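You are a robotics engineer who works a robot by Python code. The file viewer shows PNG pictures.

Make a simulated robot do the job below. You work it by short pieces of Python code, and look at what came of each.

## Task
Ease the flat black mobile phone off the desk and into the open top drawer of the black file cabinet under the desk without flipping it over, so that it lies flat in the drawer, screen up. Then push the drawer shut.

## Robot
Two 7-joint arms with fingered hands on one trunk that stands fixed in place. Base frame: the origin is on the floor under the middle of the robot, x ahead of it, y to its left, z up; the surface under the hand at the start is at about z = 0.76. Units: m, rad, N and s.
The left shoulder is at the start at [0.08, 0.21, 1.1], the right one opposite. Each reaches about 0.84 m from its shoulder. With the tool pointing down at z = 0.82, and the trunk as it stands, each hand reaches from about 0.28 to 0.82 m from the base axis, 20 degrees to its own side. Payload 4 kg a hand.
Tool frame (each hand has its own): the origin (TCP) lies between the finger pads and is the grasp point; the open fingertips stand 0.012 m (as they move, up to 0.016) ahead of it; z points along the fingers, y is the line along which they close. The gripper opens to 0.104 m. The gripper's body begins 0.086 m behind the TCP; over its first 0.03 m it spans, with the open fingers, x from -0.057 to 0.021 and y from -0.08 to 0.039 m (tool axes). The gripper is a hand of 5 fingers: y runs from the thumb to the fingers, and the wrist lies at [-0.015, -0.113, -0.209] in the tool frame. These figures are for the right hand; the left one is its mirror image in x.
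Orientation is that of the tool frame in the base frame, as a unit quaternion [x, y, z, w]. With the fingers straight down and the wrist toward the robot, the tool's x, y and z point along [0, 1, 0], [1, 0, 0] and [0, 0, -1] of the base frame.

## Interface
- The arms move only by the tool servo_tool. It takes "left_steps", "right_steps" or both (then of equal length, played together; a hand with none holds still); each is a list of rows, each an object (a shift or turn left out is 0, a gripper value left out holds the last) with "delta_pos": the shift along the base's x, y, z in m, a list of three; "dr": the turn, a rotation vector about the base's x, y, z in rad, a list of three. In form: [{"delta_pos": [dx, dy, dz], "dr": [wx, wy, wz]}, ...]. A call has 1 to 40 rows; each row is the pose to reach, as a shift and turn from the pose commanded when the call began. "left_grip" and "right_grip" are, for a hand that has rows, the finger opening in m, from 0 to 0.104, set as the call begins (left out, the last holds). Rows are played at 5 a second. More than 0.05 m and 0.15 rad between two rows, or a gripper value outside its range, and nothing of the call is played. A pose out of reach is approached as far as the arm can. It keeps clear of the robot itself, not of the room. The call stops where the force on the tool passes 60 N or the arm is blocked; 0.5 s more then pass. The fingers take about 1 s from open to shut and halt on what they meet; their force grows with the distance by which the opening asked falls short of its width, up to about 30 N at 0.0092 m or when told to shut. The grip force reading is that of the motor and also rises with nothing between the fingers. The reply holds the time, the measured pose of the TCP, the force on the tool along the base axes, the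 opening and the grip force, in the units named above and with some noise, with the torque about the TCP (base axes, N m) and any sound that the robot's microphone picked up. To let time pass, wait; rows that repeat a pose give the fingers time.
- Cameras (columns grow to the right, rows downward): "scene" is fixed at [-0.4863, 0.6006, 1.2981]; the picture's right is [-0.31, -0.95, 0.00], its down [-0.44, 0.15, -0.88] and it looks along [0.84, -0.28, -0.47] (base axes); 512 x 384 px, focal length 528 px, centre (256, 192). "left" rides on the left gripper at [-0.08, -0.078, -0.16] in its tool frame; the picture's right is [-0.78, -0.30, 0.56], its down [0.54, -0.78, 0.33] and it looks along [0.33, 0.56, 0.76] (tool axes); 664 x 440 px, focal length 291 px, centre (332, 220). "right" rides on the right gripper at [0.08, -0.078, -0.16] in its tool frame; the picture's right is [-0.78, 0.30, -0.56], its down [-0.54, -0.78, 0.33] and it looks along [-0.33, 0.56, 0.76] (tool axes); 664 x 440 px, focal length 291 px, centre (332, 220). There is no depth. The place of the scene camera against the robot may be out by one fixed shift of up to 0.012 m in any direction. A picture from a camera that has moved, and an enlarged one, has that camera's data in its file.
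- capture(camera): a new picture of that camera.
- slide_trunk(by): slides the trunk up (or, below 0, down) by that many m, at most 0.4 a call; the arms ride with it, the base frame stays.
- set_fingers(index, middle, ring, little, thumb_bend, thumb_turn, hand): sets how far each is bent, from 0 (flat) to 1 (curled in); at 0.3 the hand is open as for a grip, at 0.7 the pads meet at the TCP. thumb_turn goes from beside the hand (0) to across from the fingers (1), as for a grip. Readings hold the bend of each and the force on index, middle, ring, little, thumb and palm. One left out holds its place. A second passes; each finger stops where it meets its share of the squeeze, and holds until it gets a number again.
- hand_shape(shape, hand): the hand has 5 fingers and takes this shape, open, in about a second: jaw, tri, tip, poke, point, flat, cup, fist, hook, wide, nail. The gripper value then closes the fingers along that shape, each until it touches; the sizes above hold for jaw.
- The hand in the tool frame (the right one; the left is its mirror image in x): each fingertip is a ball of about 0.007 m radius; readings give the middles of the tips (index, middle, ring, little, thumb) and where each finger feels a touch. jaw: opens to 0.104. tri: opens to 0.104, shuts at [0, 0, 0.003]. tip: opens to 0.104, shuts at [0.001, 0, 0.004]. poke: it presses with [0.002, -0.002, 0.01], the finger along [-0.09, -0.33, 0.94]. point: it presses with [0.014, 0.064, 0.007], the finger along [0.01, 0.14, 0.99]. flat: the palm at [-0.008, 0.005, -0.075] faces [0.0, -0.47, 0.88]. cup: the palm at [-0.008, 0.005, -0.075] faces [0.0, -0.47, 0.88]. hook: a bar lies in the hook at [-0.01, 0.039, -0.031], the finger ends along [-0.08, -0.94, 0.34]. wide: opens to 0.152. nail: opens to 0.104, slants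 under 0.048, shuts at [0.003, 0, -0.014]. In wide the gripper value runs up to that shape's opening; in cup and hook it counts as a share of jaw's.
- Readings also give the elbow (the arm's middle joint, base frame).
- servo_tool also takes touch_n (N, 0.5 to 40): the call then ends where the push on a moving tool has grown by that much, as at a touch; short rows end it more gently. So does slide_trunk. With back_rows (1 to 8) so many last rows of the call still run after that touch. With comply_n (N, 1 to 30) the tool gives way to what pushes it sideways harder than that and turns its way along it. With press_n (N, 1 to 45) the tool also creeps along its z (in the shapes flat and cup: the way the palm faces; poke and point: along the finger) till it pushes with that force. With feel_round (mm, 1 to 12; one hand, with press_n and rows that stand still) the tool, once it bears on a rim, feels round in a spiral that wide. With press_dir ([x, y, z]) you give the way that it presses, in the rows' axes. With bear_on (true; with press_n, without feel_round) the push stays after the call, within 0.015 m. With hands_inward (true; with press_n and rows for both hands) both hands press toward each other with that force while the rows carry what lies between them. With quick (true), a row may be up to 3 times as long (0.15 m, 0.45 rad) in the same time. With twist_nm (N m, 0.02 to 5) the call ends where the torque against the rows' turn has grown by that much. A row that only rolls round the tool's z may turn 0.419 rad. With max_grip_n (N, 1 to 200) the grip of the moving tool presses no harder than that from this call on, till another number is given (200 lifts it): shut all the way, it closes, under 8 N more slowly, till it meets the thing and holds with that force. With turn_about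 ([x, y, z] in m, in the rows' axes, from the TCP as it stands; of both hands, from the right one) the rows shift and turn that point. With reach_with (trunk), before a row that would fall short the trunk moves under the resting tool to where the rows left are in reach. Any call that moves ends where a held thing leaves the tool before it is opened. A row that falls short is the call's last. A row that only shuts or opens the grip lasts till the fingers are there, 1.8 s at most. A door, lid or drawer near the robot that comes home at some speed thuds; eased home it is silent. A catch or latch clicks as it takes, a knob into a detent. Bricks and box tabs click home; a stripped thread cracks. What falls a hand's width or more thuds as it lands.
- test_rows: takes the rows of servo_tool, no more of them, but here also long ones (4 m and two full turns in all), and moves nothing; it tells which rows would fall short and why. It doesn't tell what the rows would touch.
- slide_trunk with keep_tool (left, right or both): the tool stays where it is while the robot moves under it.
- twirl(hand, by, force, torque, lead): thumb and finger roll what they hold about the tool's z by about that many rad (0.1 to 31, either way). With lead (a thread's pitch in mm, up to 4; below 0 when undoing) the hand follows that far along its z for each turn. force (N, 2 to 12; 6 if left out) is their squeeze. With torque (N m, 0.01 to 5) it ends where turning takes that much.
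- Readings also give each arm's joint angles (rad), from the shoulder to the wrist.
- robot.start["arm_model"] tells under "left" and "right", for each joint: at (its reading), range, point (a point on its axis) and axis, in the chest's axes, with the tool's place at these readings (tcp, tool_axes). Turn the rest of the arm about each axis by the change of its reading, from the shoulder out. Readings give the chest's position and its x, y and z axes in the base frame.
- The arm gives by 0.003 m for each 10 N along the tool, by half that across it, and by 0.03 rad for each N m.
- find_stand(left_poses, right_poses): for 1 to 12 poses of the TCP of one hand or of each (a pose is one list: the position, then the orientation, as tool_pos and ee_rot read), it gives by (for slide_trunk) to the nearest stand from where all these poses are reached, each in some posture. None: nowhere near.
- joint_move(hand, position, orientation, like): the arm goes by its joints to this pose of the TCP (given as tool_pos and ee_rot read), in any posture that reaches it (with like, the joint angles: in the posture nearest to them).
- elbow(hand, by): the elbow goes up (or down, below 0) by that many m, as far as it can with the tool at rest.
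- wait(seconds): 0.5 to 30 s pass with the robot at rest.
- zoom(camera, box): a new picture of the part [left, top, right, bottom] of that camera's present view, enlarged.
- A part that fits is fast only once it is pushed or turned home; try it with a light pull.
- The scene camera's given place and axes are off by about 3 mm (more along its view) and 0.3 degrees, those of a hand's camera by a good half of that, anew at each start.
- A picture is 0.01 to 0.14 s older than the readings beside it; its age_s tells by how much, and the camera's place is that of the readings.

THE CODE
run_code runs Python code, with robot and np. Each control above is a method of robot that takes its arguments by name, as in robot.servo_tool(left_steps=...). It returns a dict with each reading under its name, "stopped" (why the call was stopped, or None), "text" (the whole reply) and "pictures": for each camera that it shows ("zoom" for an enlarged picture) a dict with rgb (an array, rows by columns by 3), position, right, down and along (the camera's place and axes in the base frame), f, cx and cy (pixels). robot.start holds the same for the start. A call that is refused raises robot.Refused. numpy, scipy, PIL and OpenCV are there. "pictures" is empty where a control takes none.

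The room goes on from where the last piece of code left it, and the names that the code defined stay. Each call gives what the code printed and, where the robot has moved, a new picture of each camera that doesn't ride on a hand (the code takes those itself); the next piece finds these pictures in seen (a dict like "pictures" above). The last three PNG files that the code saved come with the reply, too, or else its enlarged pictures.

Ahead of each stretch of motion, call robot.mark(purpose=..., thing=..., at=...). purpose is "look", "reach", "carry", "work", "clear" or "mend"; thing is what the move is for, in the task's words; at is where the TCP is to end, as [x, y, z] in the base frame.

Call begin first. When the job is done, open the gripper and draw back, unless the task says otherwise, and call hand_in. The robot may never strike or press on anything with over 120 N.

Request:
begin()

```text
The code runs in /workdir/runs/start0.
t: 0.0
left_tool_pos: [0.2309, 0.6636, 0.9486]
left_ee_rot: [0.708, 0.707, -0.002, 0.0]
left_contact_force: [-1.2, 0.2, -0.3]
left_moment: [-0.04, -0.02, 0.04]
left_grip_width: 0.1036
left_grip_force: 0.1
left_shape: jaw
left_bend: [0.3, 0.3, 0.3, 0.3, 0.3, 0.97]
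left_finger forces: [0.1, 0.0, 0.0, 0.1, 0.0, 0.0]
left_fingertips: [[-0.0061, 0.0577, 0.0024], [0.0107, 0.059, 0.004], [0.0277, 0.0597, 0.0005], [0.0433, 0.0572, -0.0191], [-0.0006, -0.0596, 0.0023]]
left_joint angles: [1.696, 1.124, -0.358, 1.211, 1.086, -1.944, -0.906]
left_elbow: [0.0401, 0.4716, 0.9534]
right_tool_pos: [0.4256, 0.0449, 0.9831]
right_ee_rot: [0.707, 0.707, -0.001, 0.0]
right_contact_force: [-0.1, 0.0, -0.4]
right_moment: [-0.04, -0.01, -0.01]
right_grip_width: 0.1034
right_grip_force: 0.0
right_shape: jaw
right_bend: [0.3, 0.3, 0.3, 0.3, 0.3, 0.97]
right_finger forces: [0.0, 0.1, 0.0, 0.0, 0.1, 0.1]
right_fingertips: [[0.0063, 0.058, 0.0027], [-0.0112, 0.0594, 0.0036], [-0.0283, 0.0587, -0.0002], [-0.0434, 0.0575, -0.0186], [0.0001, -0.0587, 0.0023]]
right_joint angles: [-1.105, 1.0, 0.377, 1.789, -0.873, -2.012, 0.129]
right_elbow: [0.1809, 0.007, 0.9206]
trunk travel left (down, up): [-0.475, 0.365]
chest position: [0.003, 0.0024, 1.1007]
chest axes: [[1.0, -0.0002, -0.0014], [0.0002, 1.0, -0.0024], [0.0014, 0.0024, 1.0]]
at 0 s; pictures: scene
```

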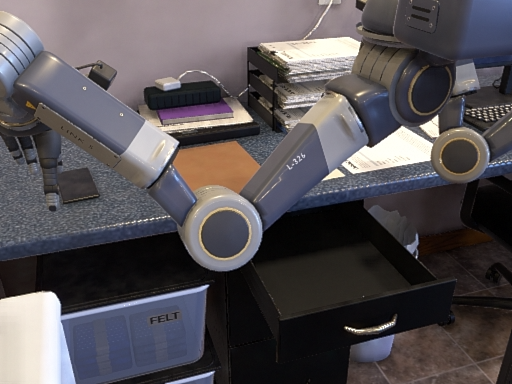

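```python
import numpy as np
from PIL import Image
print(robot.start.keys())
print(robot.start['text'] if 'text' in robot.start else '')
print(robot.start['arm_model'])
P={}
for c in ['scene','left','right']:
    r=robot.capture(camera=c)
    p=r['pictures'][c]; P[c]=p
    print(c,{k:v for k,v in p.items() if k!='rgb'})
    im=Image.fromarray(p['rgb'])
    im.resize((im.width*2,im.height*2),Image.LANCZOS).save(f'{c}0.png')
```

```text
dict_keys(['stopped', 'text', 't', 'left_tool_pos', 'left_ee_rot', 'left_contact_force', 'left_moment', 'left_grip_width', 'left_grip_force', 'left_shape', 'left_bend', 'left_finger forces', 'left_fingertips', 'left_joint angles', 'left_elbow', 'right_tool_pos', 'right_ee_rot', 'right_contact_force', 'right_moment', 'right_grip_width', 'right_grip_force', 'right_shape', 'right_bend', 'right_finger forces', 'right_fingertips', 'right_joint angles', 'right_elbow', 'trunk travel left (down, up)', 'chest position', 'chest axes', 'pictures', 'arm_model'])
t: 0.0
left_tool_pos: [0.2309, 0.6636, 0.9486]
left_ee_rot: [0.708, 0.707, -0.002, 0.0]
left_contact_force: [-1.2, 0.2, -0.3]
left_moment: [-0.04, -0.02, 0.04]
left_grip_width: 0.1036
left_grip_force: 0.1
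left_shape: jaw
left_bend: [0.3, 0.3, 0.3, 0.3, 0.3, 0.97]
left_finger forces: [0.1, 0.0, 0.0, 0.1, 0.0, 0.0]
left_fingertips: [[-0.0061, 0.0577, 0.0024], [0.0107, 0.059, 0.004], [0.0277, 0.0597, 0.0005], [0.0433, 0.0572, -0.0191], [-0.0006, -0.0596, 0.0023]]
left_joint angles: [1.696, 1.124, -0.358, 1.211, 1.086, -1.944, -0.906]
left_elbow: [0.0401, 0.4716, 0.9534]
right_tool_pos: [0.4256, 0.0449, 0.9831]
right_ee_rot: [0.707, 0.707, -0.001, 0.0]
right_contact_force: [-0.1, 0.0, -0.4]
right_moment: [-0.04, -0.01, -0.01]
right_grip_width: 0.1034
right_grip_force: 0.0
right_shape: jaw
right_bend: [0.3, 0.3, 0.3, 0.3, 0.3, 0.97]
right_finger forces: [0.0, 0.1, 0.0, 0.0, 0.1, 0.1]
right_fingertips: [[0.0063, 0.058, 0.0027], [-0.0112, 0.0594, 0.0036], [-0.0283, 0.0587, -0.0002], [-0.0434, 0.0575, -0.0186], [0.0001, -0.0587, 0.0023]]
right_joint angles: [-1.105, 1.0, 0.377, 1.789, -0.873, -2.012, 0.129]
right_elbow: [0.1809, 0.007, 0.9206]
trunk travel left (down, up): [-0.475, 0.365]
chest position: [0.003, 0.0024, 1.1007]
chest axes: [[1.0, -0.0002, -0.0014], [0.0002, 1.0, -0.0024], [0.0014, 0.0024, 1.0]]
{'left': {'at': [1.69576, 1.12399, -0.35849, 1.21108, 1.08525, -1.9443, -0.90565], 'range': [[-1.8675, 1.8675], [-1.15192, 2.16421], [-2.56563, 2.56563], [0.03491, 2.56563], [-2.86234, 2.86234], [-2.00713, 2.00713], [-3.00197, 3.00197]], 'point': [[0.0784, 0.2072, 0.0707], [0.0785, 0.2074, 0.0007], [0.0684, 0.288, -0.038], [0.039, 0.4673, -0.1453], [0.0661, 0.5237, -0.0698], [0.1147, 0.6727, 0.0608], [0.1569, 0.6729, 0.005]], 'axis': [[-0.0014, -0.0024, 1.0], [0.9922, 0.1246, 0.0017], [0.1117, -0.8958, 0.4302], [0.9484, -0.0331, -0.3152], [-0.2383, -0.7302, -0.6404], [0.6275, -0.619, 0.4723], [-0.6032, -0.0029, 0.7976]], 'slides': [False, False, False, False, False, False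, False], 'tcp': [0.2285, 0.6584, -0.1482], 'tool_axes': [[0.0, 1.0, 0.0037], [1.0, -0.0001, 0.0017], [0.0017, 0.0037, -1.0]]}, 'right': {'at': [-1.10497, 1.00077, 0.37629, 1.78809, -0.87284, -2.01202, 0.12846], 'range': [[-1.8675, 1.8675], [-1.15192, 2.16421], [-2.56563, 2.56563], [0.03491, 2.56563], [-2.86234, 2.86234], [-2.00713, 2.00713], [-3.00197, 3.00197]], 'point': [[0.0784, -0.2128, 0.0697], [0.0785, -0.2126, -0.0003], [0.1126, -0.1448, -0.0487], [0.1811, 0.0078, -0.1772], [0.2153, 0.0027, -0.0854], [0.3087, 0.0256, 0.0945], [0.3509, 0.0258, 0.0386]], 'axis': [[0.0014, 0.0024, -1.0], [0.8934, -0.4492, 0.0002], [0.3789, 0.7534, -0.5374], [0.7423, -0.5942, -0.3097], [0.458, 0.1124, 0.8818], [0.1023, -0.992, 0.0733], [0.603, 0.0032, -0.7978]], 'slides': [False, False, False, False, False, False, False], 'tcp': [0.4225, 0.0414, -0.1145], 'tool_axes': [[-0.0001, 1.0, 0.0039], [1.0, 0.0001, 0.0014], [0.0014, 0.0039, -1.0]]}}
scene {'position': array([-0.4863,  0.6006,  1.2981]), 'right': array([-0.314 , -0.9494,  0.    ]), 'down': array([-0.443 ,  0.1465, -0.8845]), 'along': array([ 0.8397, -0.2778, -0.4666]), 'f': 527.5, 'cx': 256.0, 'cy': 192.0, 'age_s': 0.093}
left {'position': array([0.1524, 0.5823, 1.1068]), 'right': array([-0.2967, -0.7769, -0.5553]), 'down': array([-0.7764,  0.5348, -0.3333]), 'along': array([ 0.5559,  0.3323, -0.762 ]), 'f': 290.9, 'cx': 332.0, 'cy': 220.0, 'age_s': 0.049}
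right {'position': array([0.3473, 0.127 , 1.1436]), 'right': array([ 0.2963, -0.7761,  0.5567]), 'down': array([-0.7777, -0.5343, -0.331 ]), 'along': array([ 0.5543, -0.3349, -0.7619]), 'f': 290.9, 'cx': 332.0, 'cy': 220.0, 'age_s': 0.053}
at 0 s; pictures: scene0.png, left0.png, right0.png
```

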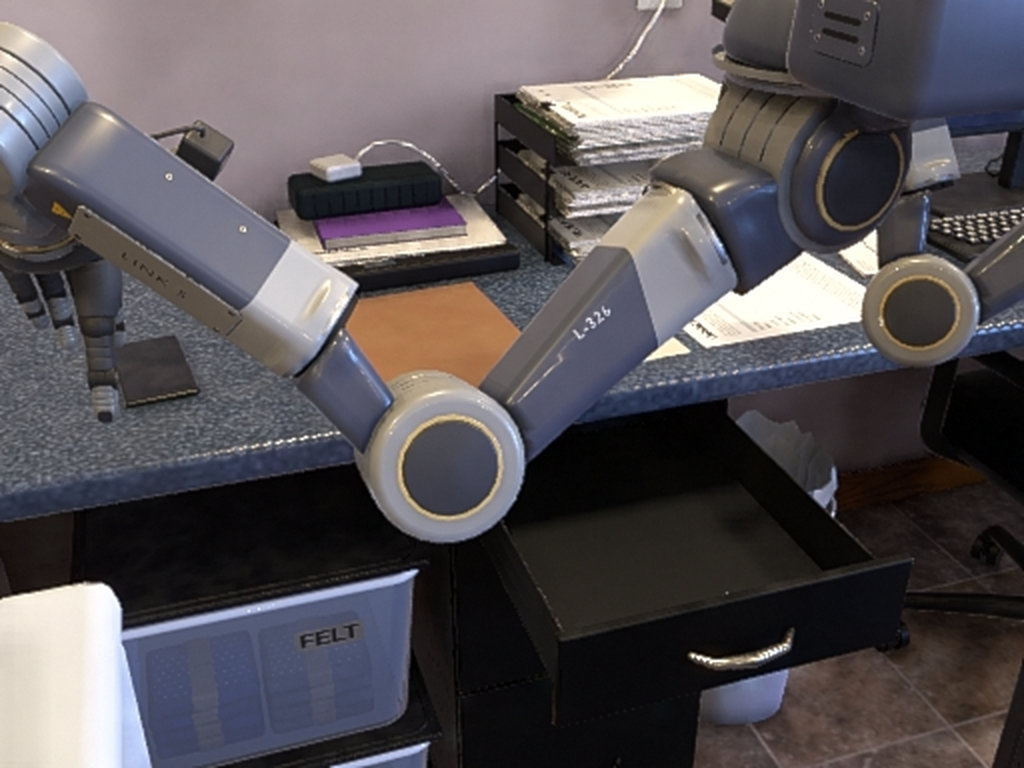

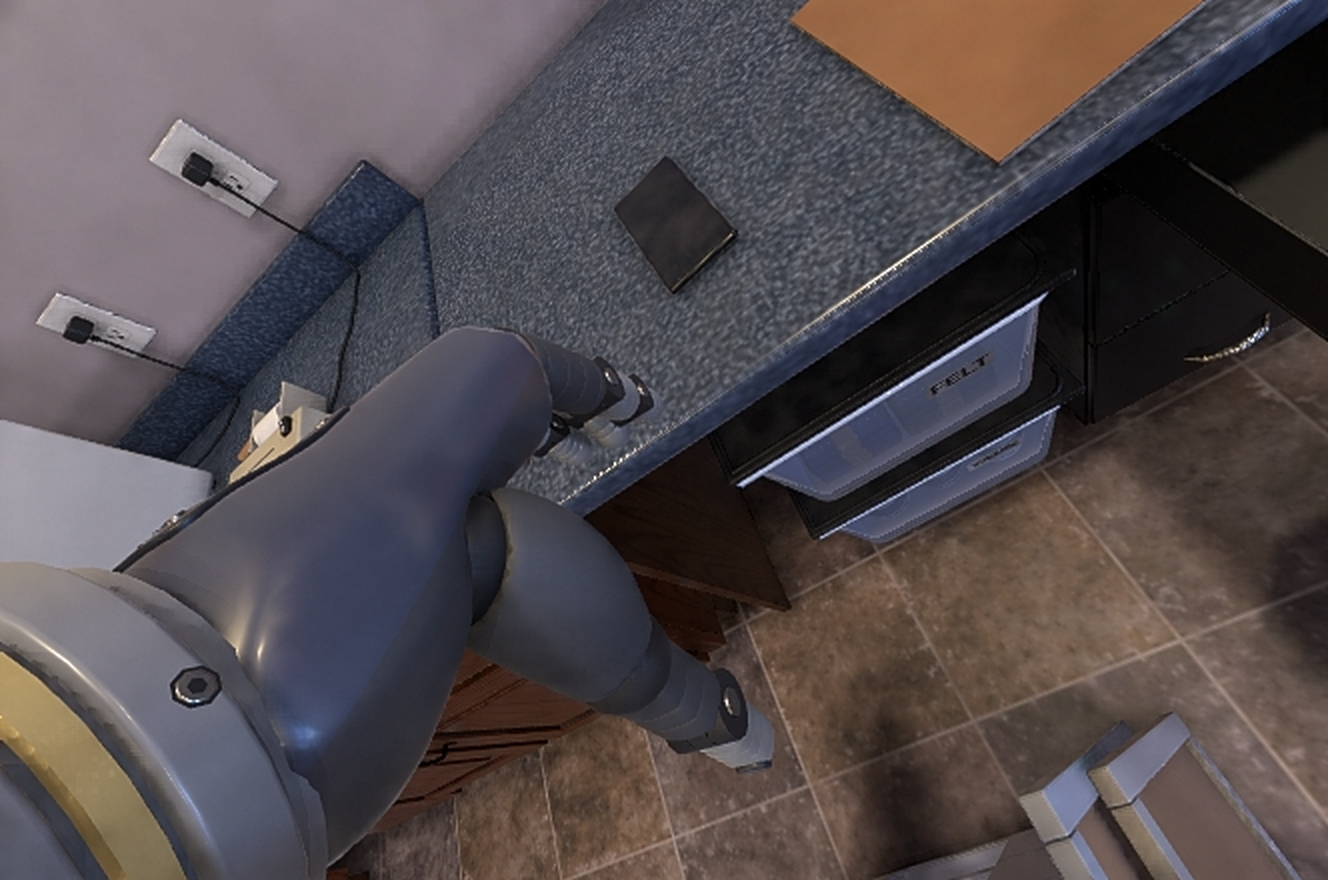

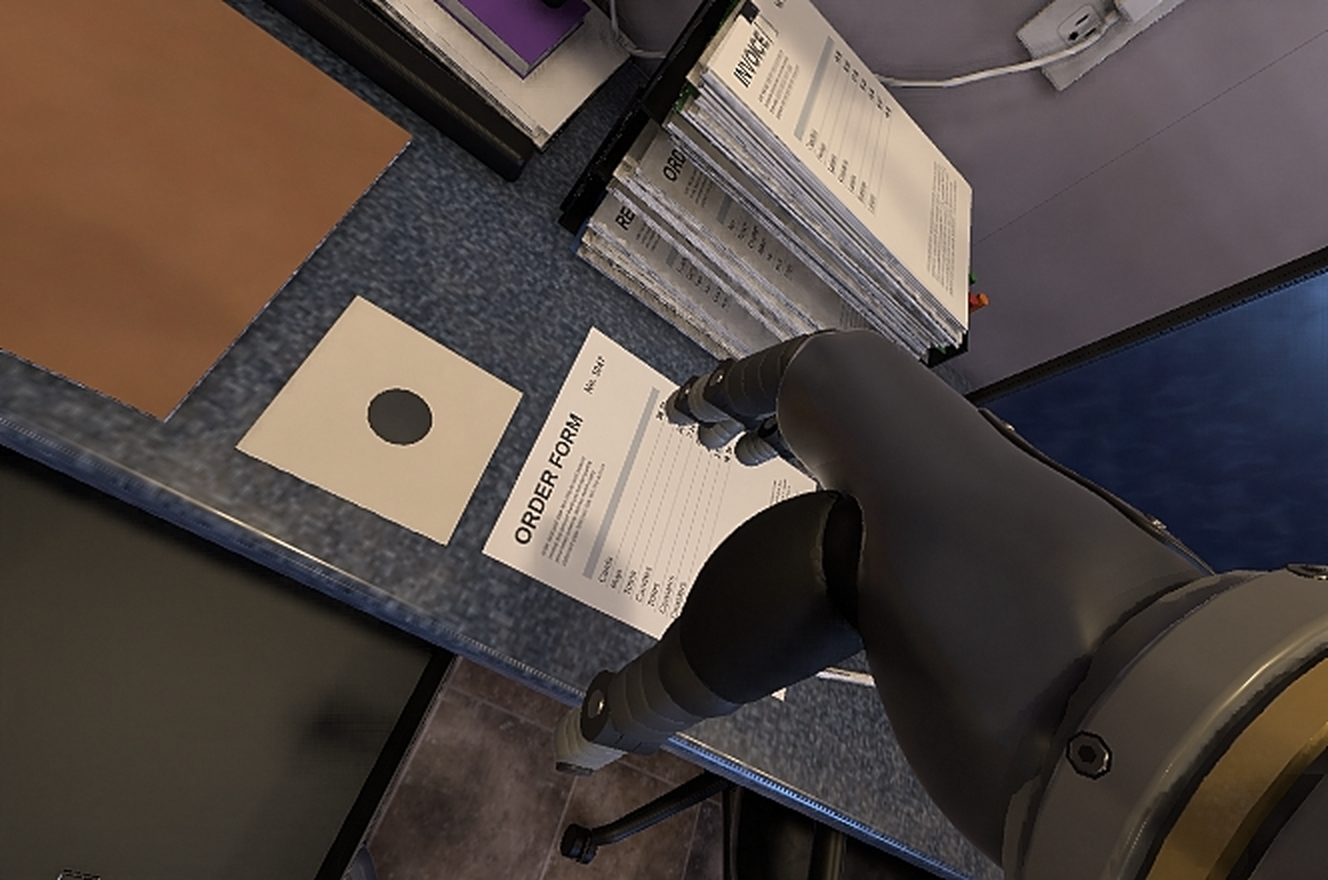

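```python
Z={}
def zoom(cam,box,name):
    r=robot.zoom(camera=cam,box=box)
    p=r['pictures']['zoom']; Z[name]=p
    Image.fromarray(p['rgb']).save(name+'.png')
    print(name,p['rgb'].shape,{k:v for k,v in p.items() if k!='rgb'})
    return p
zoom('left',[287,70,397,155],'zl_phone')
zoom('scene',[35,150,125,220],'zs_phone')
zoom('scene',[220,190,480,384],'zs_drawer')
```

```text
zl_phone (440, 664, 3) {'position': array([0.1524, 0.5823, 1.1068]), 'right': array([-0.2967, -0.7769, -0.5553]), 'down': array([-0.7764,  0.5348, -0.3333]), 'along': array([ 0.5559,  0.3323, -0.762 ]), 'f': 1505.9, 'cx': 280.2, 'cy': 776.5, 'age_s': 0.049}
zs_phone (384, 512, 3) {'position': array([-0.4863,  0.6006,  1.2981]), 'right': array([-0.314 , -0.9494,  0.    ]), 'down': array([-0.443 ,  0.1465, -0.8845]), 'along': array([ 0.8397, -0.2778, -0.4666]), 'f': 2893.8, 'cx': 1221.5, 'cy': 230.4, 'age_s': 0.093}
zs_drawer (384, 512, 3) {'position': array([-0.4863,  0.6006,  1.2981]), 'right': array([-0.314 , -0.9494,  0.    ]), 'down': array([-0.443 ,  0.1465, -0.8845]), 'along': array([ 0.8397, -0.2778, -0.4666]), 'f': 1038.8, 'cx': 70.9, 'cy': 5.9, 'age_s': 0.093}
at 0 s; pictures: zl_phone.png, zs_phone.png, zs_drawer.png
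```

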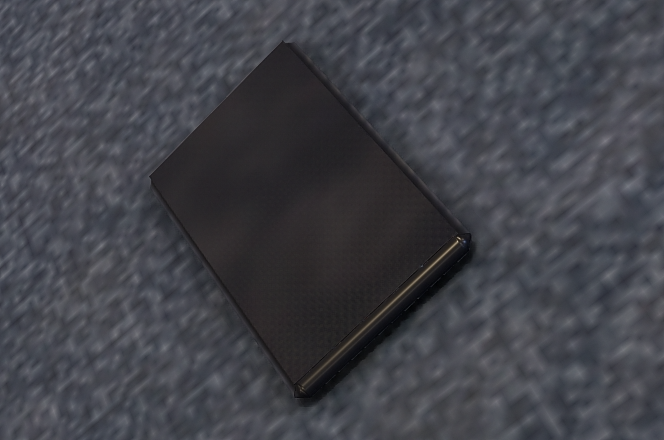

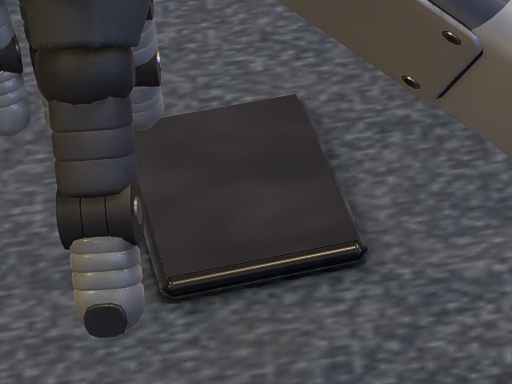

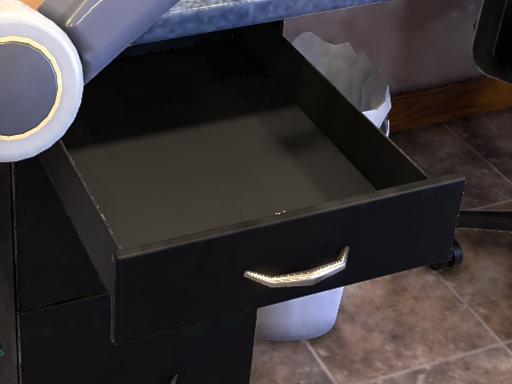

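```python
def ray(p,u,v):
    d=p['along']+p['right']*(u-p['cx'])/p['f']+p['down']*(v-p['cy'])/p['f']
    return np.array(p['position']),d/np.linalg.norm(d)
def onz(p,u,v,z):
    o,d=ray(p,u,v); return o+d*(z-o[2])/d[2]
def onx(p,u,v,x):
    o,d=ray(p,u,v); return o+d*(x-o[0])/d[0]
def tri(*obs):
    A=np.zeros((3,3));b=np.zeros(3);R=[]
    for p,u,v in obs:
        o,d=ray(p,u,v);M=np.eye(3)-np.outer(d,d);A+=M;b+=M@o;R.append((o,M))
    X=np.linalg.solve(A,b)
    return X.round(4),[round(float(np.linalg.norm(M@(X-o))),4) for o,M in R]
def proj(p,X):
    d=np.array(X)-p['position']; z=d@p['along']
    return np.array([p['cx']+p['f']*(d@p['right'])/z,p['cy']+p['f']*(d@p['down'])/z])
np.set_printoptions(precision=4,suppress=True,linewidth=150)
a,b=Z['zl_phone'],Z['zs_phone']
print('A',tri((a,284,42),(b,297,95)))
print('C',tri((a,297,390),(b,163,286)))
print('D',tri((a,467,236),(b,361,245)))
for z in (0.76,0.77):
  print(z,[onz(a,u,v,z) for u,v in [(284,42),(150,178),(297,390),(467,236)]])
# folder corners
L,S,Rr=P['left'],P['scene'],P['right']
print('folder far right', tri((Rr,412/2,138/2),(S,472/2,282/2)))
print('folder near left', onz(L,1001/2,164/2,0.76),'far left',onz(L,790/2,21/2,0.76),'near right',onz(Rr,166/2,421/2,0.76), onz(Rr,412/2,138/2,0.76))
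print('orderform', tri((Rr,482/2,551/2),(S,703/2,347/2)), tri((Rr,593/2,326/2),(S,805/2,253/2)))
print('desk edge L',[onz(L,u/2,v/2,0.76) for u,v in [(565,502),(880,277),(1290,2)]])
print('desk edge R',[onz(Rr,u/2,v/2,0.76) for u,v in [(2,420),(250,535),(880,835)]])
print('desk edge S',[onz(S,u/2,v/2,0.76) for u,v in [(0,492),(300,438),(700,378)]])
zoom('left',[480,0,664,220],'zl_drawer')
zoom('right',[0,200,330,440],'zr_drawer')
zoom('scene',[250,280,400,384],'zs_drawer2')
```

```text
A (array([0.616 , 0.6194, 0.8094]), [0.0027, 0.0027])
C (array([0.5028, 0.6726, 0.7907]), [0.0039, 0.0039])
D (array([0.4968, 0.6037, 0.8002]), [0.0025, 0.0025])
0.76 [array([0.6914, 0.6224, 0.76  ]), array([0.6832, 0.6938, 0.76  ]), array([0.5344, 0.677 , 0.76  ]), array([0.5414, 0.6037, 0.76  ])]
0.77 [array([0.6759, 0.6213, 0.77  ]), array([0.6679, 0.6906, 0.77  ]), array([0.5233, 0.6743, 0.77  ]), array([0.5302, 0.6031, 0.77  ])]
folder far right (array([0.7146, 0.2529, 0.7818]), [0.0055, 0.0055])
folder near left [0.4343 0.4431 0.76  ] far left [0.7198 0.4629 0.76  ] near right [0.4492 0.2354 0.76  ] [0.7302 0.2556 0.76  ]
orderform (array([0.4622, 0.0581, 0.7802]), [0.0019, 0.0019]) (array([0.4354, 0.048 , 0.9491]), [0.0804, 0.0804])
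desk edge L [array([0.4107, 0.8395, 0.76  ]), array([0.4153, 0.5403, 0.76  ]), array([0.4093, 0.2988, 0.76  ])]
desk edge R [array([0.4149, 0.284 , 0.76  ]), array([0.4158, 0.1682, 0.76  ]), array([ 0.4143, -0.3578,  0.76  ])]
desk edge S [array([0.4281, 0.7918, 0.76  ]), array([0.4389, 0.517 , 0.76  ]), array([0.4303, 0.0785, 0.76  ])]
zl_drawer (440, 664, 3) {'position': array([0.1524, 0.5823, 1.1068]), 'right': array([-0.2967, -0.7769, -0.5553]), 'down': array([-0.7764,  0.5348, -0.3333]), 'along': array([ 0.5559,  0.3323, -0.762 ]), 'f': 581.8, 'cx': 0.0, 'cy': 440.0, 'age_s': 0.049}
zr_drawer (440, 664, 3) {'position': array([0.3473, 0.127 , 1.1436]), 'right': array([ 0.2963, -0.7761,  0.5567]), 'down': array([-0.7777, -0.5343, -0.331 ]), 'along': array([ 0.5543, -0.3349, -0.7619]), 'f': 533.4, 'cx': 608.7, 'cy': 36.7, 'age_s': 0.053}
zs_drawer2 (384, 512, 3) {'position': array([-0.4863,  0.6006,  1.2981]), 'right': array([-0.314 , -0.9494,  0.    ]), 'down': array([-0.443 ,  0.1465, -0.8845]), 'along': array([ 0.8397, -0.2778, -0.4666]), 'f': 1800.6, 'cx': 20.5, 'cy': -271.4, 'age_s': 0.093}
at 0 s; pictures: zl_drawer.png, zr_drawer.png, zs_drawer2.png
```

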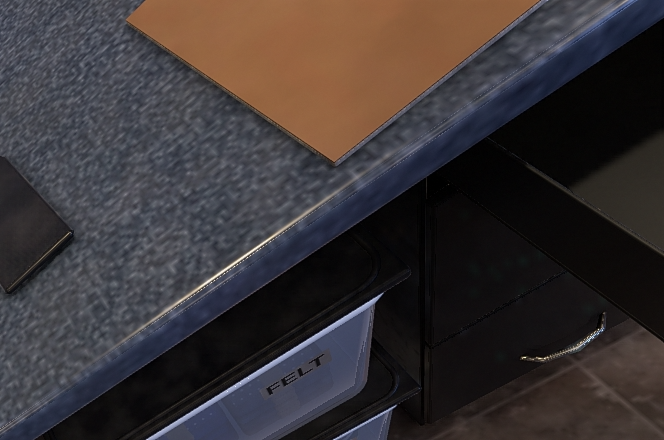

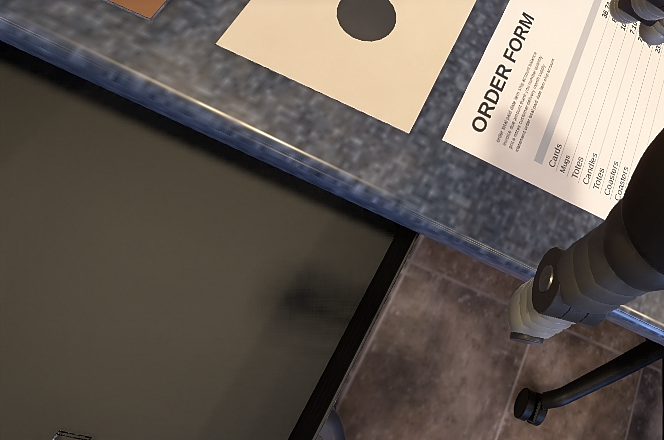

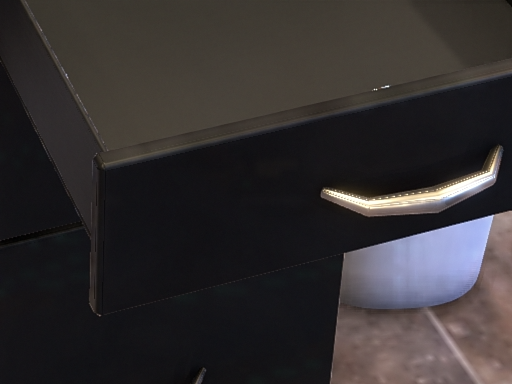

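```python
def zoomb(cam,box,name,gamma=1.0,scale=2):
    r=robot.zoom(camera=cam,box=box)
    p=r['pictures']['zoom']; Z[name]=p
    im=(255*(p['rgb']/255.)**gamma).astype(np.uint8)
    im=Image.fromarray(im); im.resize((im.width*scale,im.height*scale),Image.LANCZOS).save(name+'.png')
    return p
zoomb('scene',[300,110,460,230],'zs_a',0.7)
zoomb('scene',[220,190,480,384],'zs_drawer',0.5)
zoomb('left',[500,40,664,200],'zl_drawer',0.45)
```

```text
at 0 s; pictures: zs_a.png, zs_drawer.png, zl_drawer.png
```

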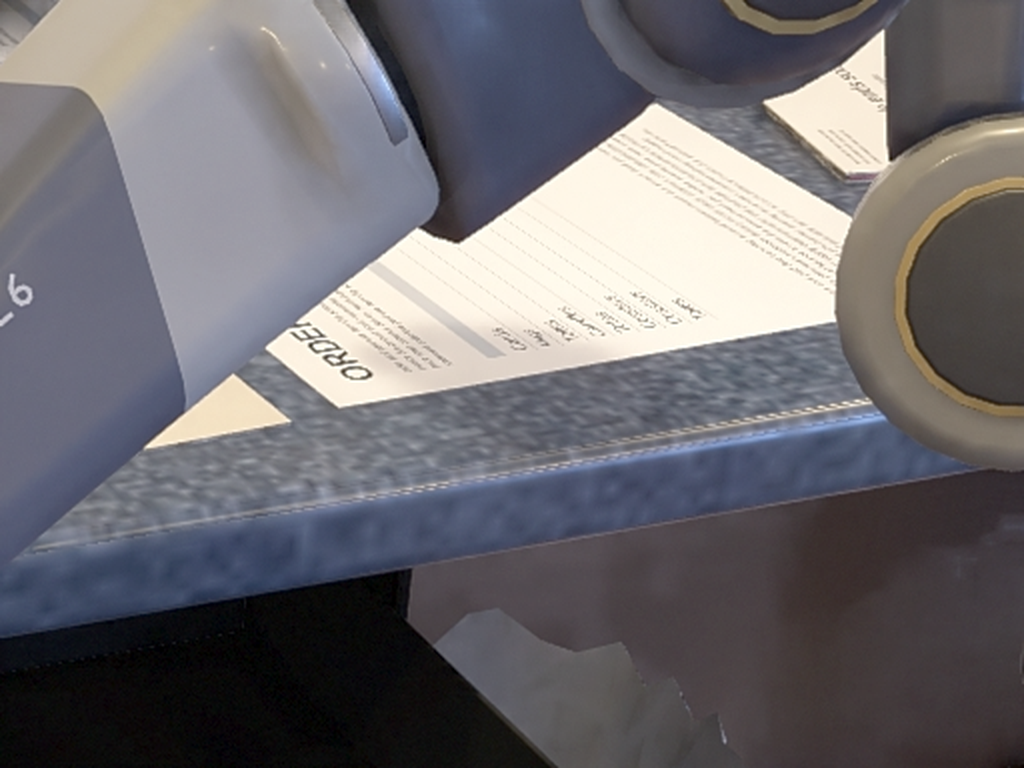

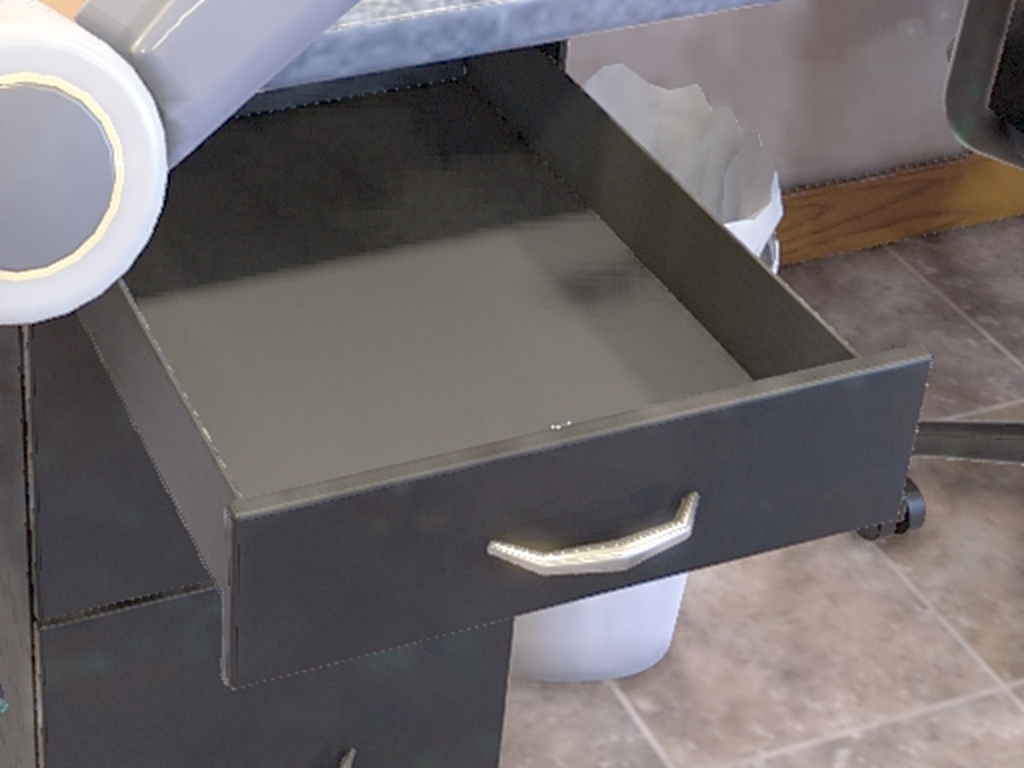

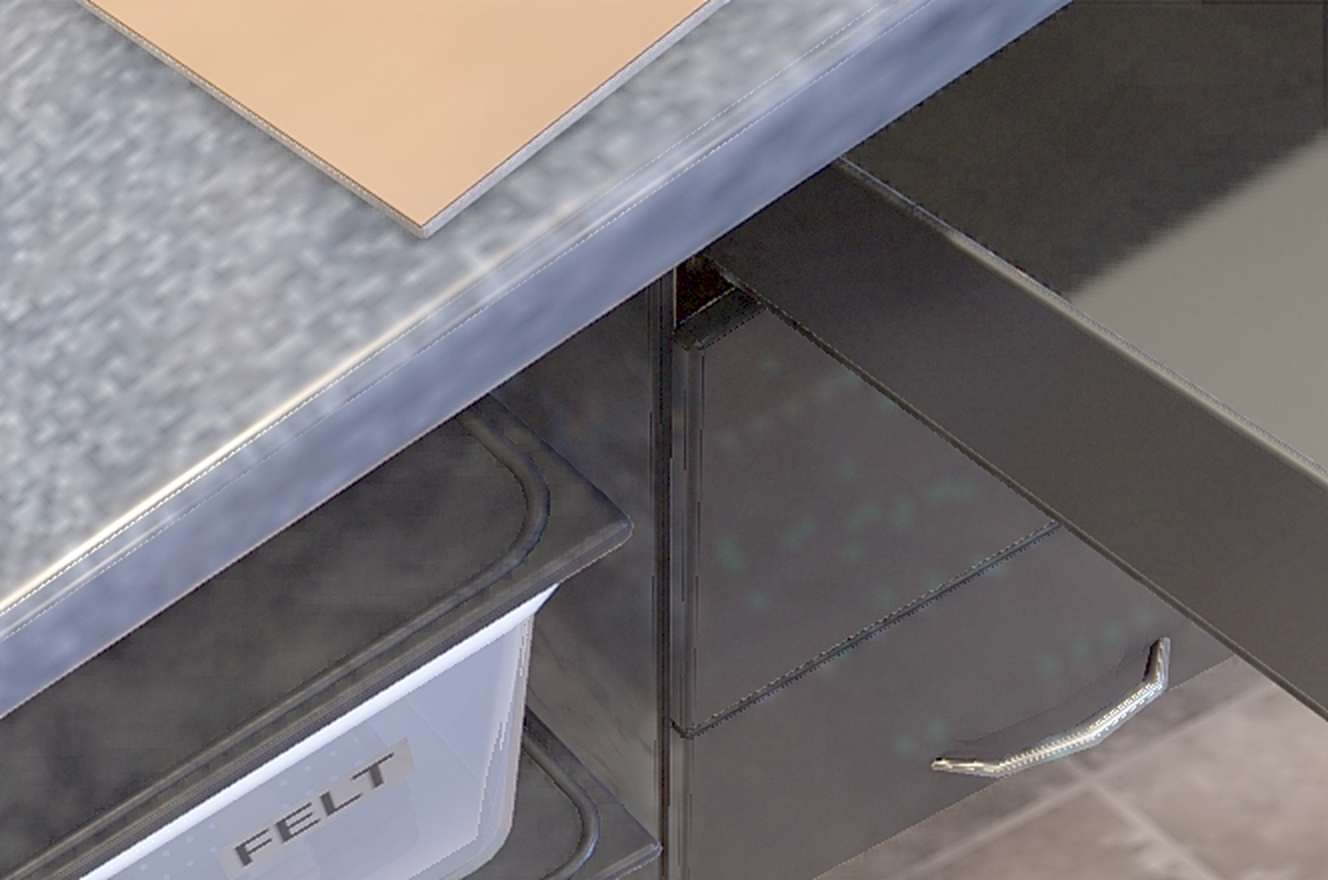

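```python
from scipy.optimize import least_squares
from scipy.spatial.transform import Rotation as Rot
def adj(p,dp,dr):
    q=dict(p); Rm=Rot.from_rotvec(dr).as_matrix()
    q['position']=p['position']+dp
    for k in('right','down','along'): q[k]=Rm@p[k]
    return q
obs={ # name: list of (cam,pic,u,v)
'of':[('R',Z['zr_drawer'],442,140),('S',Z['zs_a'],169,204)],
'card':[('R',Z['zr_drawer'],410,133),('S',Z['zs_a'],145.5,211)],
'fold':[('R',Rr,206,69),('S',S,236,141)],
'A':[('L',a,284,42),('S',b,297,95)],
'C':[('L',a,297,390),('S',b,163,286)],
'D':[('L',a,467,236),('S',b,361,245)],
'gap':[('L',Z['zl_drawer'],346,367.5),('S',Z['zs_drawer'],21,312)],
'h3':[('L',Z['zl_drawer'],581.5,320),('S',Z['zs_drawer'],175.5,375)],
'thumb':[('S',b,107,303)],
}
names=list(obs)
zprior={'of':0.0005,'card':0.0005,'fold':0.004,'A':0.009,'C':0.008,'D':0.008}
X0=[tri(*[o[1:] for o in obs[n]])[0] if len(obs[n])>1 else np.array([0.1713,0.663,0.9463]) for n in names]
def unpack(x):
    return {c:(x[6*i:6*i+3],x[6*i+3:6*i+6]) for i,c in enumerate('SLR')},x[18],x[19:].reshape(-1,3)
def res(x):
    C,zd,X=unpack(x); r=[]
    for n,Xi in zip(names,X):
        for c,p,u,v in obs[n]:
            r+=list((proj(adj(p,*C[c]),Xi)-[u,v])/p['f']/0.0012)
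        if n in zprior: r.append((Xi[2]-zd-zprior[n])/0.001)
        if n=='thumb': r+=list((Xi-[0.1713,0.663,0.9463])/0.002)
    r+=list(C['S'][0]/0.008)+list(C['S'][1]/0.004)
    for c in 'LR': r+=list(C[c][0]/0.0015)+list(C[c][1]/0.003)
    r.append((zd-0.76)/0.008)
    return np.array(r)
sol=least_squares(res,np.r_[np.zeros(18),0.76,np.ravel(X0)])
CAL,zd,X=unpack(sol.x); print(CAL,zd,sol.cost)
for n,x in zip(names,X): print(n,x)
def cs(p): return adj(p,*CAL['S'])
sd=cs(Z['zs_drawer']); ld=adj(Z['zl_drawer'],*CAL['L']); rd=adj(Z['zr_drawer'],*CAL['R'])
def plane(p,u1,v1,u2,v2):
    o,d1=ray(p,u1,v1);_,d2=ray(p,u2,v2);n=np.cross(d1,d2);n/=np.linalg.norm(n);return n,n@o
def line2(p1,p2,xs):
    for x in xs:
        A=np.array([p1[0][1:],p2[0][1:]]);bb=np.array([p1[1]-p1[0][0]*x,p2[1]-p2[0][0]*x]);print('  x',x,np.linalg.solve(A,bb))
print('left wall top');line2(plane(ld,420,79,664,237),plane(sd,60,140,118.5,248.5),[0.25,0.35,0.45])
print('right wall top');line2(plane(rd,418,234,318,440),plane(sd,282.5,35,430,178.5),[0.25,0.35,0.45])
for z in (0.68,0.69,0.70,0.71): print(z,onz(sd,117,257,z),onz(sd,466,179,z))
```

```text
{'S': (array([-0.0002, -0.0024, -0.0104]), array([ 0.0029,  0.0026, -0.0008])), 'L': (array([-0.0004,  0.0007,  0.0001]), array([-0.0005,  0.0005,  0.001 ])), 'R': (array([ 0.0002, -0.0003, -0.0001]), array([-0.0005, -0.0001, -0.0008]))} 0.7619445741156844 3.1600254557504557
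of [0.4661 0.0518 0.7623]
card [0.4599 0.0738 0.7625]
fold [0.7242 0.2526 0.7663]
A [0.6736 0.6221 0.771 ]
C [0.5229 0.6754 0.7697]
D [0.5297 0.6042 0.77  ]
gap [0.4758 0.3494 0.3155]
h3 [0.4763 0.1238 0.1246]
thumb [0.1717 0.6624 0.9469]
left wall top
  x 0.25 [0.3364 0.6695]
  x 0.35 [0.3344 0.6665]
  x 0.45 [0.3324 0.6635]
right wall top
  x 0.25 [0.0109 0.6637]
  x 0.35 [0.013  0.6663]
  x 0.45 [0.0152 0.669 ]
0.68 [0.1512 0.3464 0.68  ] [ 0.1478 -0.0053  0.68  ]
0.69 [0.1407 0.3505 0.69  ] [0.1374 0.0046 0.69  ]
0.7 [0.1302 0.3547 0.7   ] [0.1269 0.0146 0.7   ]
0.71 [0.1197 0.3588 0.71  ] [0.1165 0.0245 0.71  ]
at 0 s; pictures: none, as the robot has not moved
```

```python
def ony(p,u,v,y):
    o,d=ray(p,u,v); return o+d*(y-o[1])/d[1]
print('front top',onz(sd,117,257,0.683),onz(sd,466,179,0.683),'front bottom',onx(sd,116,344,0.147))
print('floor/right wall',[ony(sd,u/2,v/2,0.02) for u,v in [(470,82),(600,215),(755,379)]])
print('floor/right wall R',[ony(rd,u,v,0.02) for u,v in [(395,232),(290,438)]])
print('handle',onx(sd,245,274,0.147),onx(sd,347,248,0.147),[onx(sd,295,281,x) for x in (0.11,0.12,0.13)])
print('left wall bottom', [ony(ld,u/2,v/2,0.337) for u,v in [(770,308),(1326,718)]])
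print('2nd drawer top left',onx(ld,346,174,0.4758))
Lc=adj(L,*CAL['L']); Sc=cs(S)
print('desk lower edge',onx(ld,250,195,0.41),onx(ld,536,0,0.41), onx(cs(Z['zs_a']),205,284,0.41))
for z in (0.1,0.2,0.3): print('base',onz(Lc,585,357,z),onz(Lc,512,400,z))
ac=adj(a,*CAL['L'])
cor=np.array([onz(ac,u,v,0.770) for u,v in [(285,41),(149,179),(297,394),(470,236)]]);print(cor,cor.mean(0))
AM=robot.start['arm_model']
def fk(side,q,chest=np.array([0.003,0.0024,1.1007])):
    m=AM[side]; Rm=np.eye(3); t=np.zeros(3); pts=[]
    for i in range(7):
        p=np.array(m['point'][i]); ax=np.array(m['axis'][i]); ax=ax/np.linalg.norm(ax)
        pts.append(Rm@p+t+chest)
        Ri=Rot.from_rotvec(ax*(q[i]-m['at'][i])).as_matrix()
        t=Rm@(p-Ri@p)+t; Rm=Rm@Ri
    return Rm@np.array(m['tcp'])+t+chest, Rm@np.array(m['tool_axes']).T, np.array(pts)
R0=np.array([[0,1,0],[1,0,0],[0,0,-1.]]).T
def ori(yaw,tx=0,ty=0):
    return Rot.from_euler('z',yaw,degrees=True).as_matrix()@R0@Rot.from_euler('xy',[tx,ty],degrees=True).as_matrix()
def quat(M): return Rot.from_matrix(M).as_quat()
for yaw,ty,dx in [(96.5,0,0),(96.5,0,-0.01),(92,0,-0.01),(96.5,-4,-0.005),(96.5,4,-0.005),(90,0,-0.005),(96.5,0,-0.02)]:
    M=ori(yaw,0,ty); p=np.array([0.598+dx,0.649+dx*0.11,0.777])
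    r=robot.find_stand(left_poses=[list(p)+list(quat(M))])
    print(yaw,ty,dx,'wrist',p+M@[0.015,-0.113,-0.209],r['text'])
```

```text
front top [0.1481 0.3476 0.683 ] [ 0.1447 -0.0023  0.683 ] front bottom [0.147  0.3469 0.5823]
floor/right wall [array([0.5735, 0.02  , 0.603 ]), array([0.4025, 0.02  , 0.6059]), array([0.2398, 0.02  , 0.6056])]
floor/right wall R [array([0.4206, 0.02  , 0.6076]), array([0.2664, 0.02  , 0.6196])]
handle [0.147  0.2227 0.6287] [0.147 0.117 0.63 ] [array([0.11  , 0.194 , 0.6444]), array([0.12  , 0.1872, 0.6336]), array([0.13  , 0.1804, 0.6228])]
left wall bottom [array([0.4657, 0.337 , 0.5967]), array([0.2855, 0.337 , 0.5961])]
2nd drawer top left [0.4758 0.3528 0.5856]
desk lower edge [0.41   0.4456 0.7235] [0.41   0.3198 0.726 ] [0.41   0.0502 0.726 ]
base [0.1029 0.5167 0.1   ] [0.0685 0.7225 0.1   ]
base [0.1078 0.5233 0.2   ] [0.0768 0.7086 0.2   ]
base [0.1127 0.5299 0.3   ] [0.0851 0.6948 0.3   ]
[[0.675  0.6218 0.77  ]
 [0.6669 0.6921 0.77  ]
 [0.5211 0.6757 0.77  ]
 [0.5286 0.6033 0.77  ]] [0.5979 0.6482 0.77  ]
96.5 0 0 wrist [0.5959 0.535  0.986 ] by: None
96.5 0 -0.01 wrist [0.5859 0.5339 0.986 ] by: None
92 0 -0.01 wrist [0.577  0.5344 0.986 ] by: None
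96.5 -4 -0.005 wrist [0.5764 0.5328 0.9844] by: None
96.5 4 -0.005 wrist [0.6054 0.5361 0.9865] by: None
90 0 -0.005 wrist [0.578  0.5354 0.986 ] by: None
96.5 0 -0.02 wrist [0.5759 0.5328 0.986 ] by: None
at 0 s; pictures: scene
```

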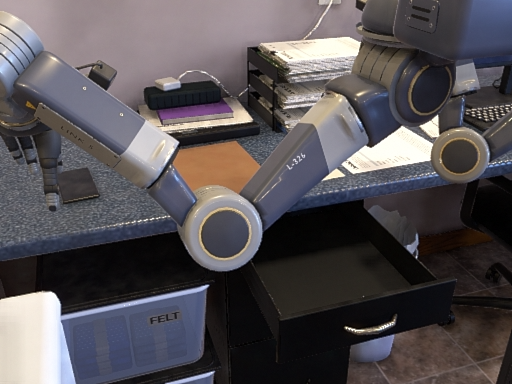

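```python
sh=np.array([0.0815,0.2098])
for yaw,ty,dx in [(96.5,-8,0),(96.5,-12,0),(96.5,-16,0),(96.5,-20,0),(96.5,0,-0.03),(96.5,0,-0.04),(96.5,0,-0.06),(96.5,0,-0.1),(85,0,0),(80,0,0),(70,0,0),(45,0,0),(6.5,0,0)]:
    M=ori(yaw,0,ty); p=np.array([0.598+dx,0.649+dx*0.11,0.777]); w=p+M@[0.015,-0.113,-0.209]
    r=robot.find_stand(left_poses=[list(p)+list(quat(M))])
    print(yaw,ty,dx,'wrist',w,round(np.linalg.norm(w[:2]-sh),3),r['text'])
print(r.keys())
```

```text
96.5 -8 0 wrist [0.5671 0.5318 0.9819] 0.583 by: None
96.5 -12 0 wrist [0.553  0.5301 0.9783] 0.57 by: None
96.5 -16 0 wrist [0.5392 0.5286 0.9738] 0.558 by: -0.1
96.5 -20 0 wrist [0.5258 0.527  0.9683] 0.546 by: -0.1
96.5 0 -0.03 wrist [0.5659 0.5317 0.986 ] 0.582 by: None
96.5 0 -0.04 wrist [0.5559 0.5306 0.986 ] 0.573 by: None
96.5 0 -0.06 wrist [0.5359 0.5284 0.986 ] 0.555 by: -0.1
96.5 0 -0.1 wrist [0.4959 0.524  0.986 ] 0.52 by: -0.1
85 0 0 wrist [0.5732 0.5377 0.986 ] 0.591 by: None
80 0 0 wrist [0.5636 0.5403 0.986 ] 0.585 by: None
70 0 0 wrist [0.5453 0.5479 0.986 ] 0.574 by: None
45 0 0 wrist [0.5075 0.5797 0.986 ] 0.564 by: -0.1
6.5 0 0 wrist [0.484  0.6511 0.986 ] 0.597 by: None
dict_keys(['stopped', 'text', 'by', 'pictures'])
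at 0 s; pictures: scene
```

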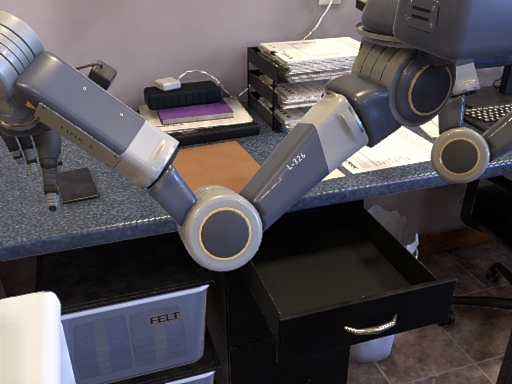

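```python
cur={s:(np.array(robot.start[s+'_tool_pos']),Rot.from_quat(robot.start[s+'_ee_rot']).as_matrix()) for s in('left','right')}
def row(side,p,M):
    p0,M0=cur[side]
    return {'delta_pos':[float(v) for v in np.array(p)-p0],'dr':[float(v) for v in Rot.from_matrix(M@M0.T).as_rotvec()]}
for yaw,ty,dx in [(96.5,0,0),(96.5,0,-0.01),(92,0,-0.01),(90,-3,-0.005),(88,-5,-0.005),(85,-8,-0.005),(96.5,-16,0)]:
    M=ori(yaw,0,ty); p=np.array([0.598+dx,0.649+dx*0.11,0.777+0.11]); w=p+M@[0.015,-0.113,-0.209]
    r=robot.test_rows(left_steps=[row('left',(p+cur['left'][0])/2+[0,0,0.03],ori(yaw/2,0,ty/2)),row('left',p,M)])
    print(yaw,ty,dx,round(np.linalg.norm(w[:2]-sh),3),r['text'])
```

```text
96.5 0 0 0.609 left hand would fall short: row 2 (row 2: joint 4 at its end (1 is at the shoulder); short by 0.007 m and 0.035 rad; no clear posture reaches the last pose from here; it does with the tool turned by [0.419, -0.332, 0.0] rad about the base axes; with reach_with the robot looks for a place from which the rows are in reach)
left fingertips at the last pose, as now bent (base frame): [[0.597, 0.706, 0.884], [0.58, 0.705, 0.883], [0.563, 0.704, 0.887], [0.548, 0.699, 0.906], [0.604, 0.589, 0.885]]
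96.5 0 -0.01 0.6 every row is in reach
left fingertips at the last pose, as now bent (base frame): [[0.587, 0.704, 0.884], [0.57, 0.704, 0.883], [0.553, 0.703, 0.887], [0.538, 0.698, 0.906], [0.594, 0.588, 0.885]]
92 0 -0.01 0.592 every row is in reach
left fingertips at the last pose, as now bent (base frame): [[0.591, 0.704, 0.884], [0.574, 0.705, 0.883], [0.557, 0.705, 0.887], [0.542, 0.702, 0.906], [0.589, 0.587, 0.885]]
90 -3 -0.005 0.585 every row is in reach
left fingertips at the last pose, as now bent (base frame): [[0.598, 0.705, 0.885], [0.581, 0.706, 0.883], [0.564, 0.707, 0.886], [0.548, 0.704, 0.904], [0.592, 0.588, 0.885]]
88 -5 -0.005 0.576 every row is in reach
left fingertips at the last pose, as now bent (base frame): [[0.6, 0.705, 0.885], [0.584, 0.706, 0.882], [0.566, 0.708, 0.885], [0.55, 0.705, 0.903], [0.59, 0.588, 0.885]]
85 -8 -0.005 0.564 every row is in reach
left fingertips at the last pose, as now bent (base frame): [[0.604, 0.704, 0.885], [0.587, 0.706, 0.882], [0.57, 0.709, 0.884], [0.552, 0.707, 0.9], [0.587, 0.588, 0.885]]
96.5 -16 0 0.558 every row is in reach
left fingertips at the last pose, as now bent (base frame): [[0.597, 0.706, 0.886], [0.581, 0.705, 0.88], [0.564, 0.704, 0.88], [0.544, 0.698, 0.894], [0.605, 0.589, 0.885]]
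at 0 s; pictures: scene
```

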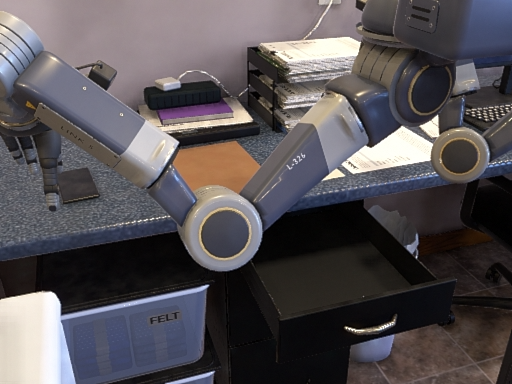

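```python
zoomb('left',[420,300,664,440],'zl_obj',0.7)
zoomb('scene',[0,260,160,384],'zs_obj',1.3)
zoomb('right',[0,300,220,440],'zr_obj',0.5)
for t in (0.1,0.2,0.3,0.4,0.5,0.6,0.7,0.8,0.9,1.0,1.1):
    o,d=ray(Sc,55,293); X=o+d*t; print(t,X,proj(Lc,X))
```

```text
0.1 [-0.4061  0.6087  1.2291] [274.7967 -79.8812]
0.2 [-0.3258  0.6191  1.1704] [ 256.5585 -136.1337]
0.3 [-0.2455  0.6295  1.1117] [ 222.1254 -242.3366]
0.4 [-0.1652  0.6399  1.053 ] [ 132.7019 -518.1479]
0.5 [-0.0849  0.6503  0.9944] [ -665.5042 -2980.0758]
0.6 [-0.0046  0.6607  0.9357] [ 671.4725 1143.5962]
0.7 [0.0757 0.6711 0.877 ] [478.4387 548.2173]
0.8 [0.156  0.6815 0.8183] [425.9122 386.2084]
0.9 [0.2363 0.692  0.7596] [401.4173 310.6579]
1.0 [0.3166 0.7024 0.701 ] [387.241  266.9338]
1.1 [0.3969 0.7128 0.6423] [377.9977 238.4242]
at 0 s; pictures: zl_obj.png, zs_obj.png, zr_obj.png
```

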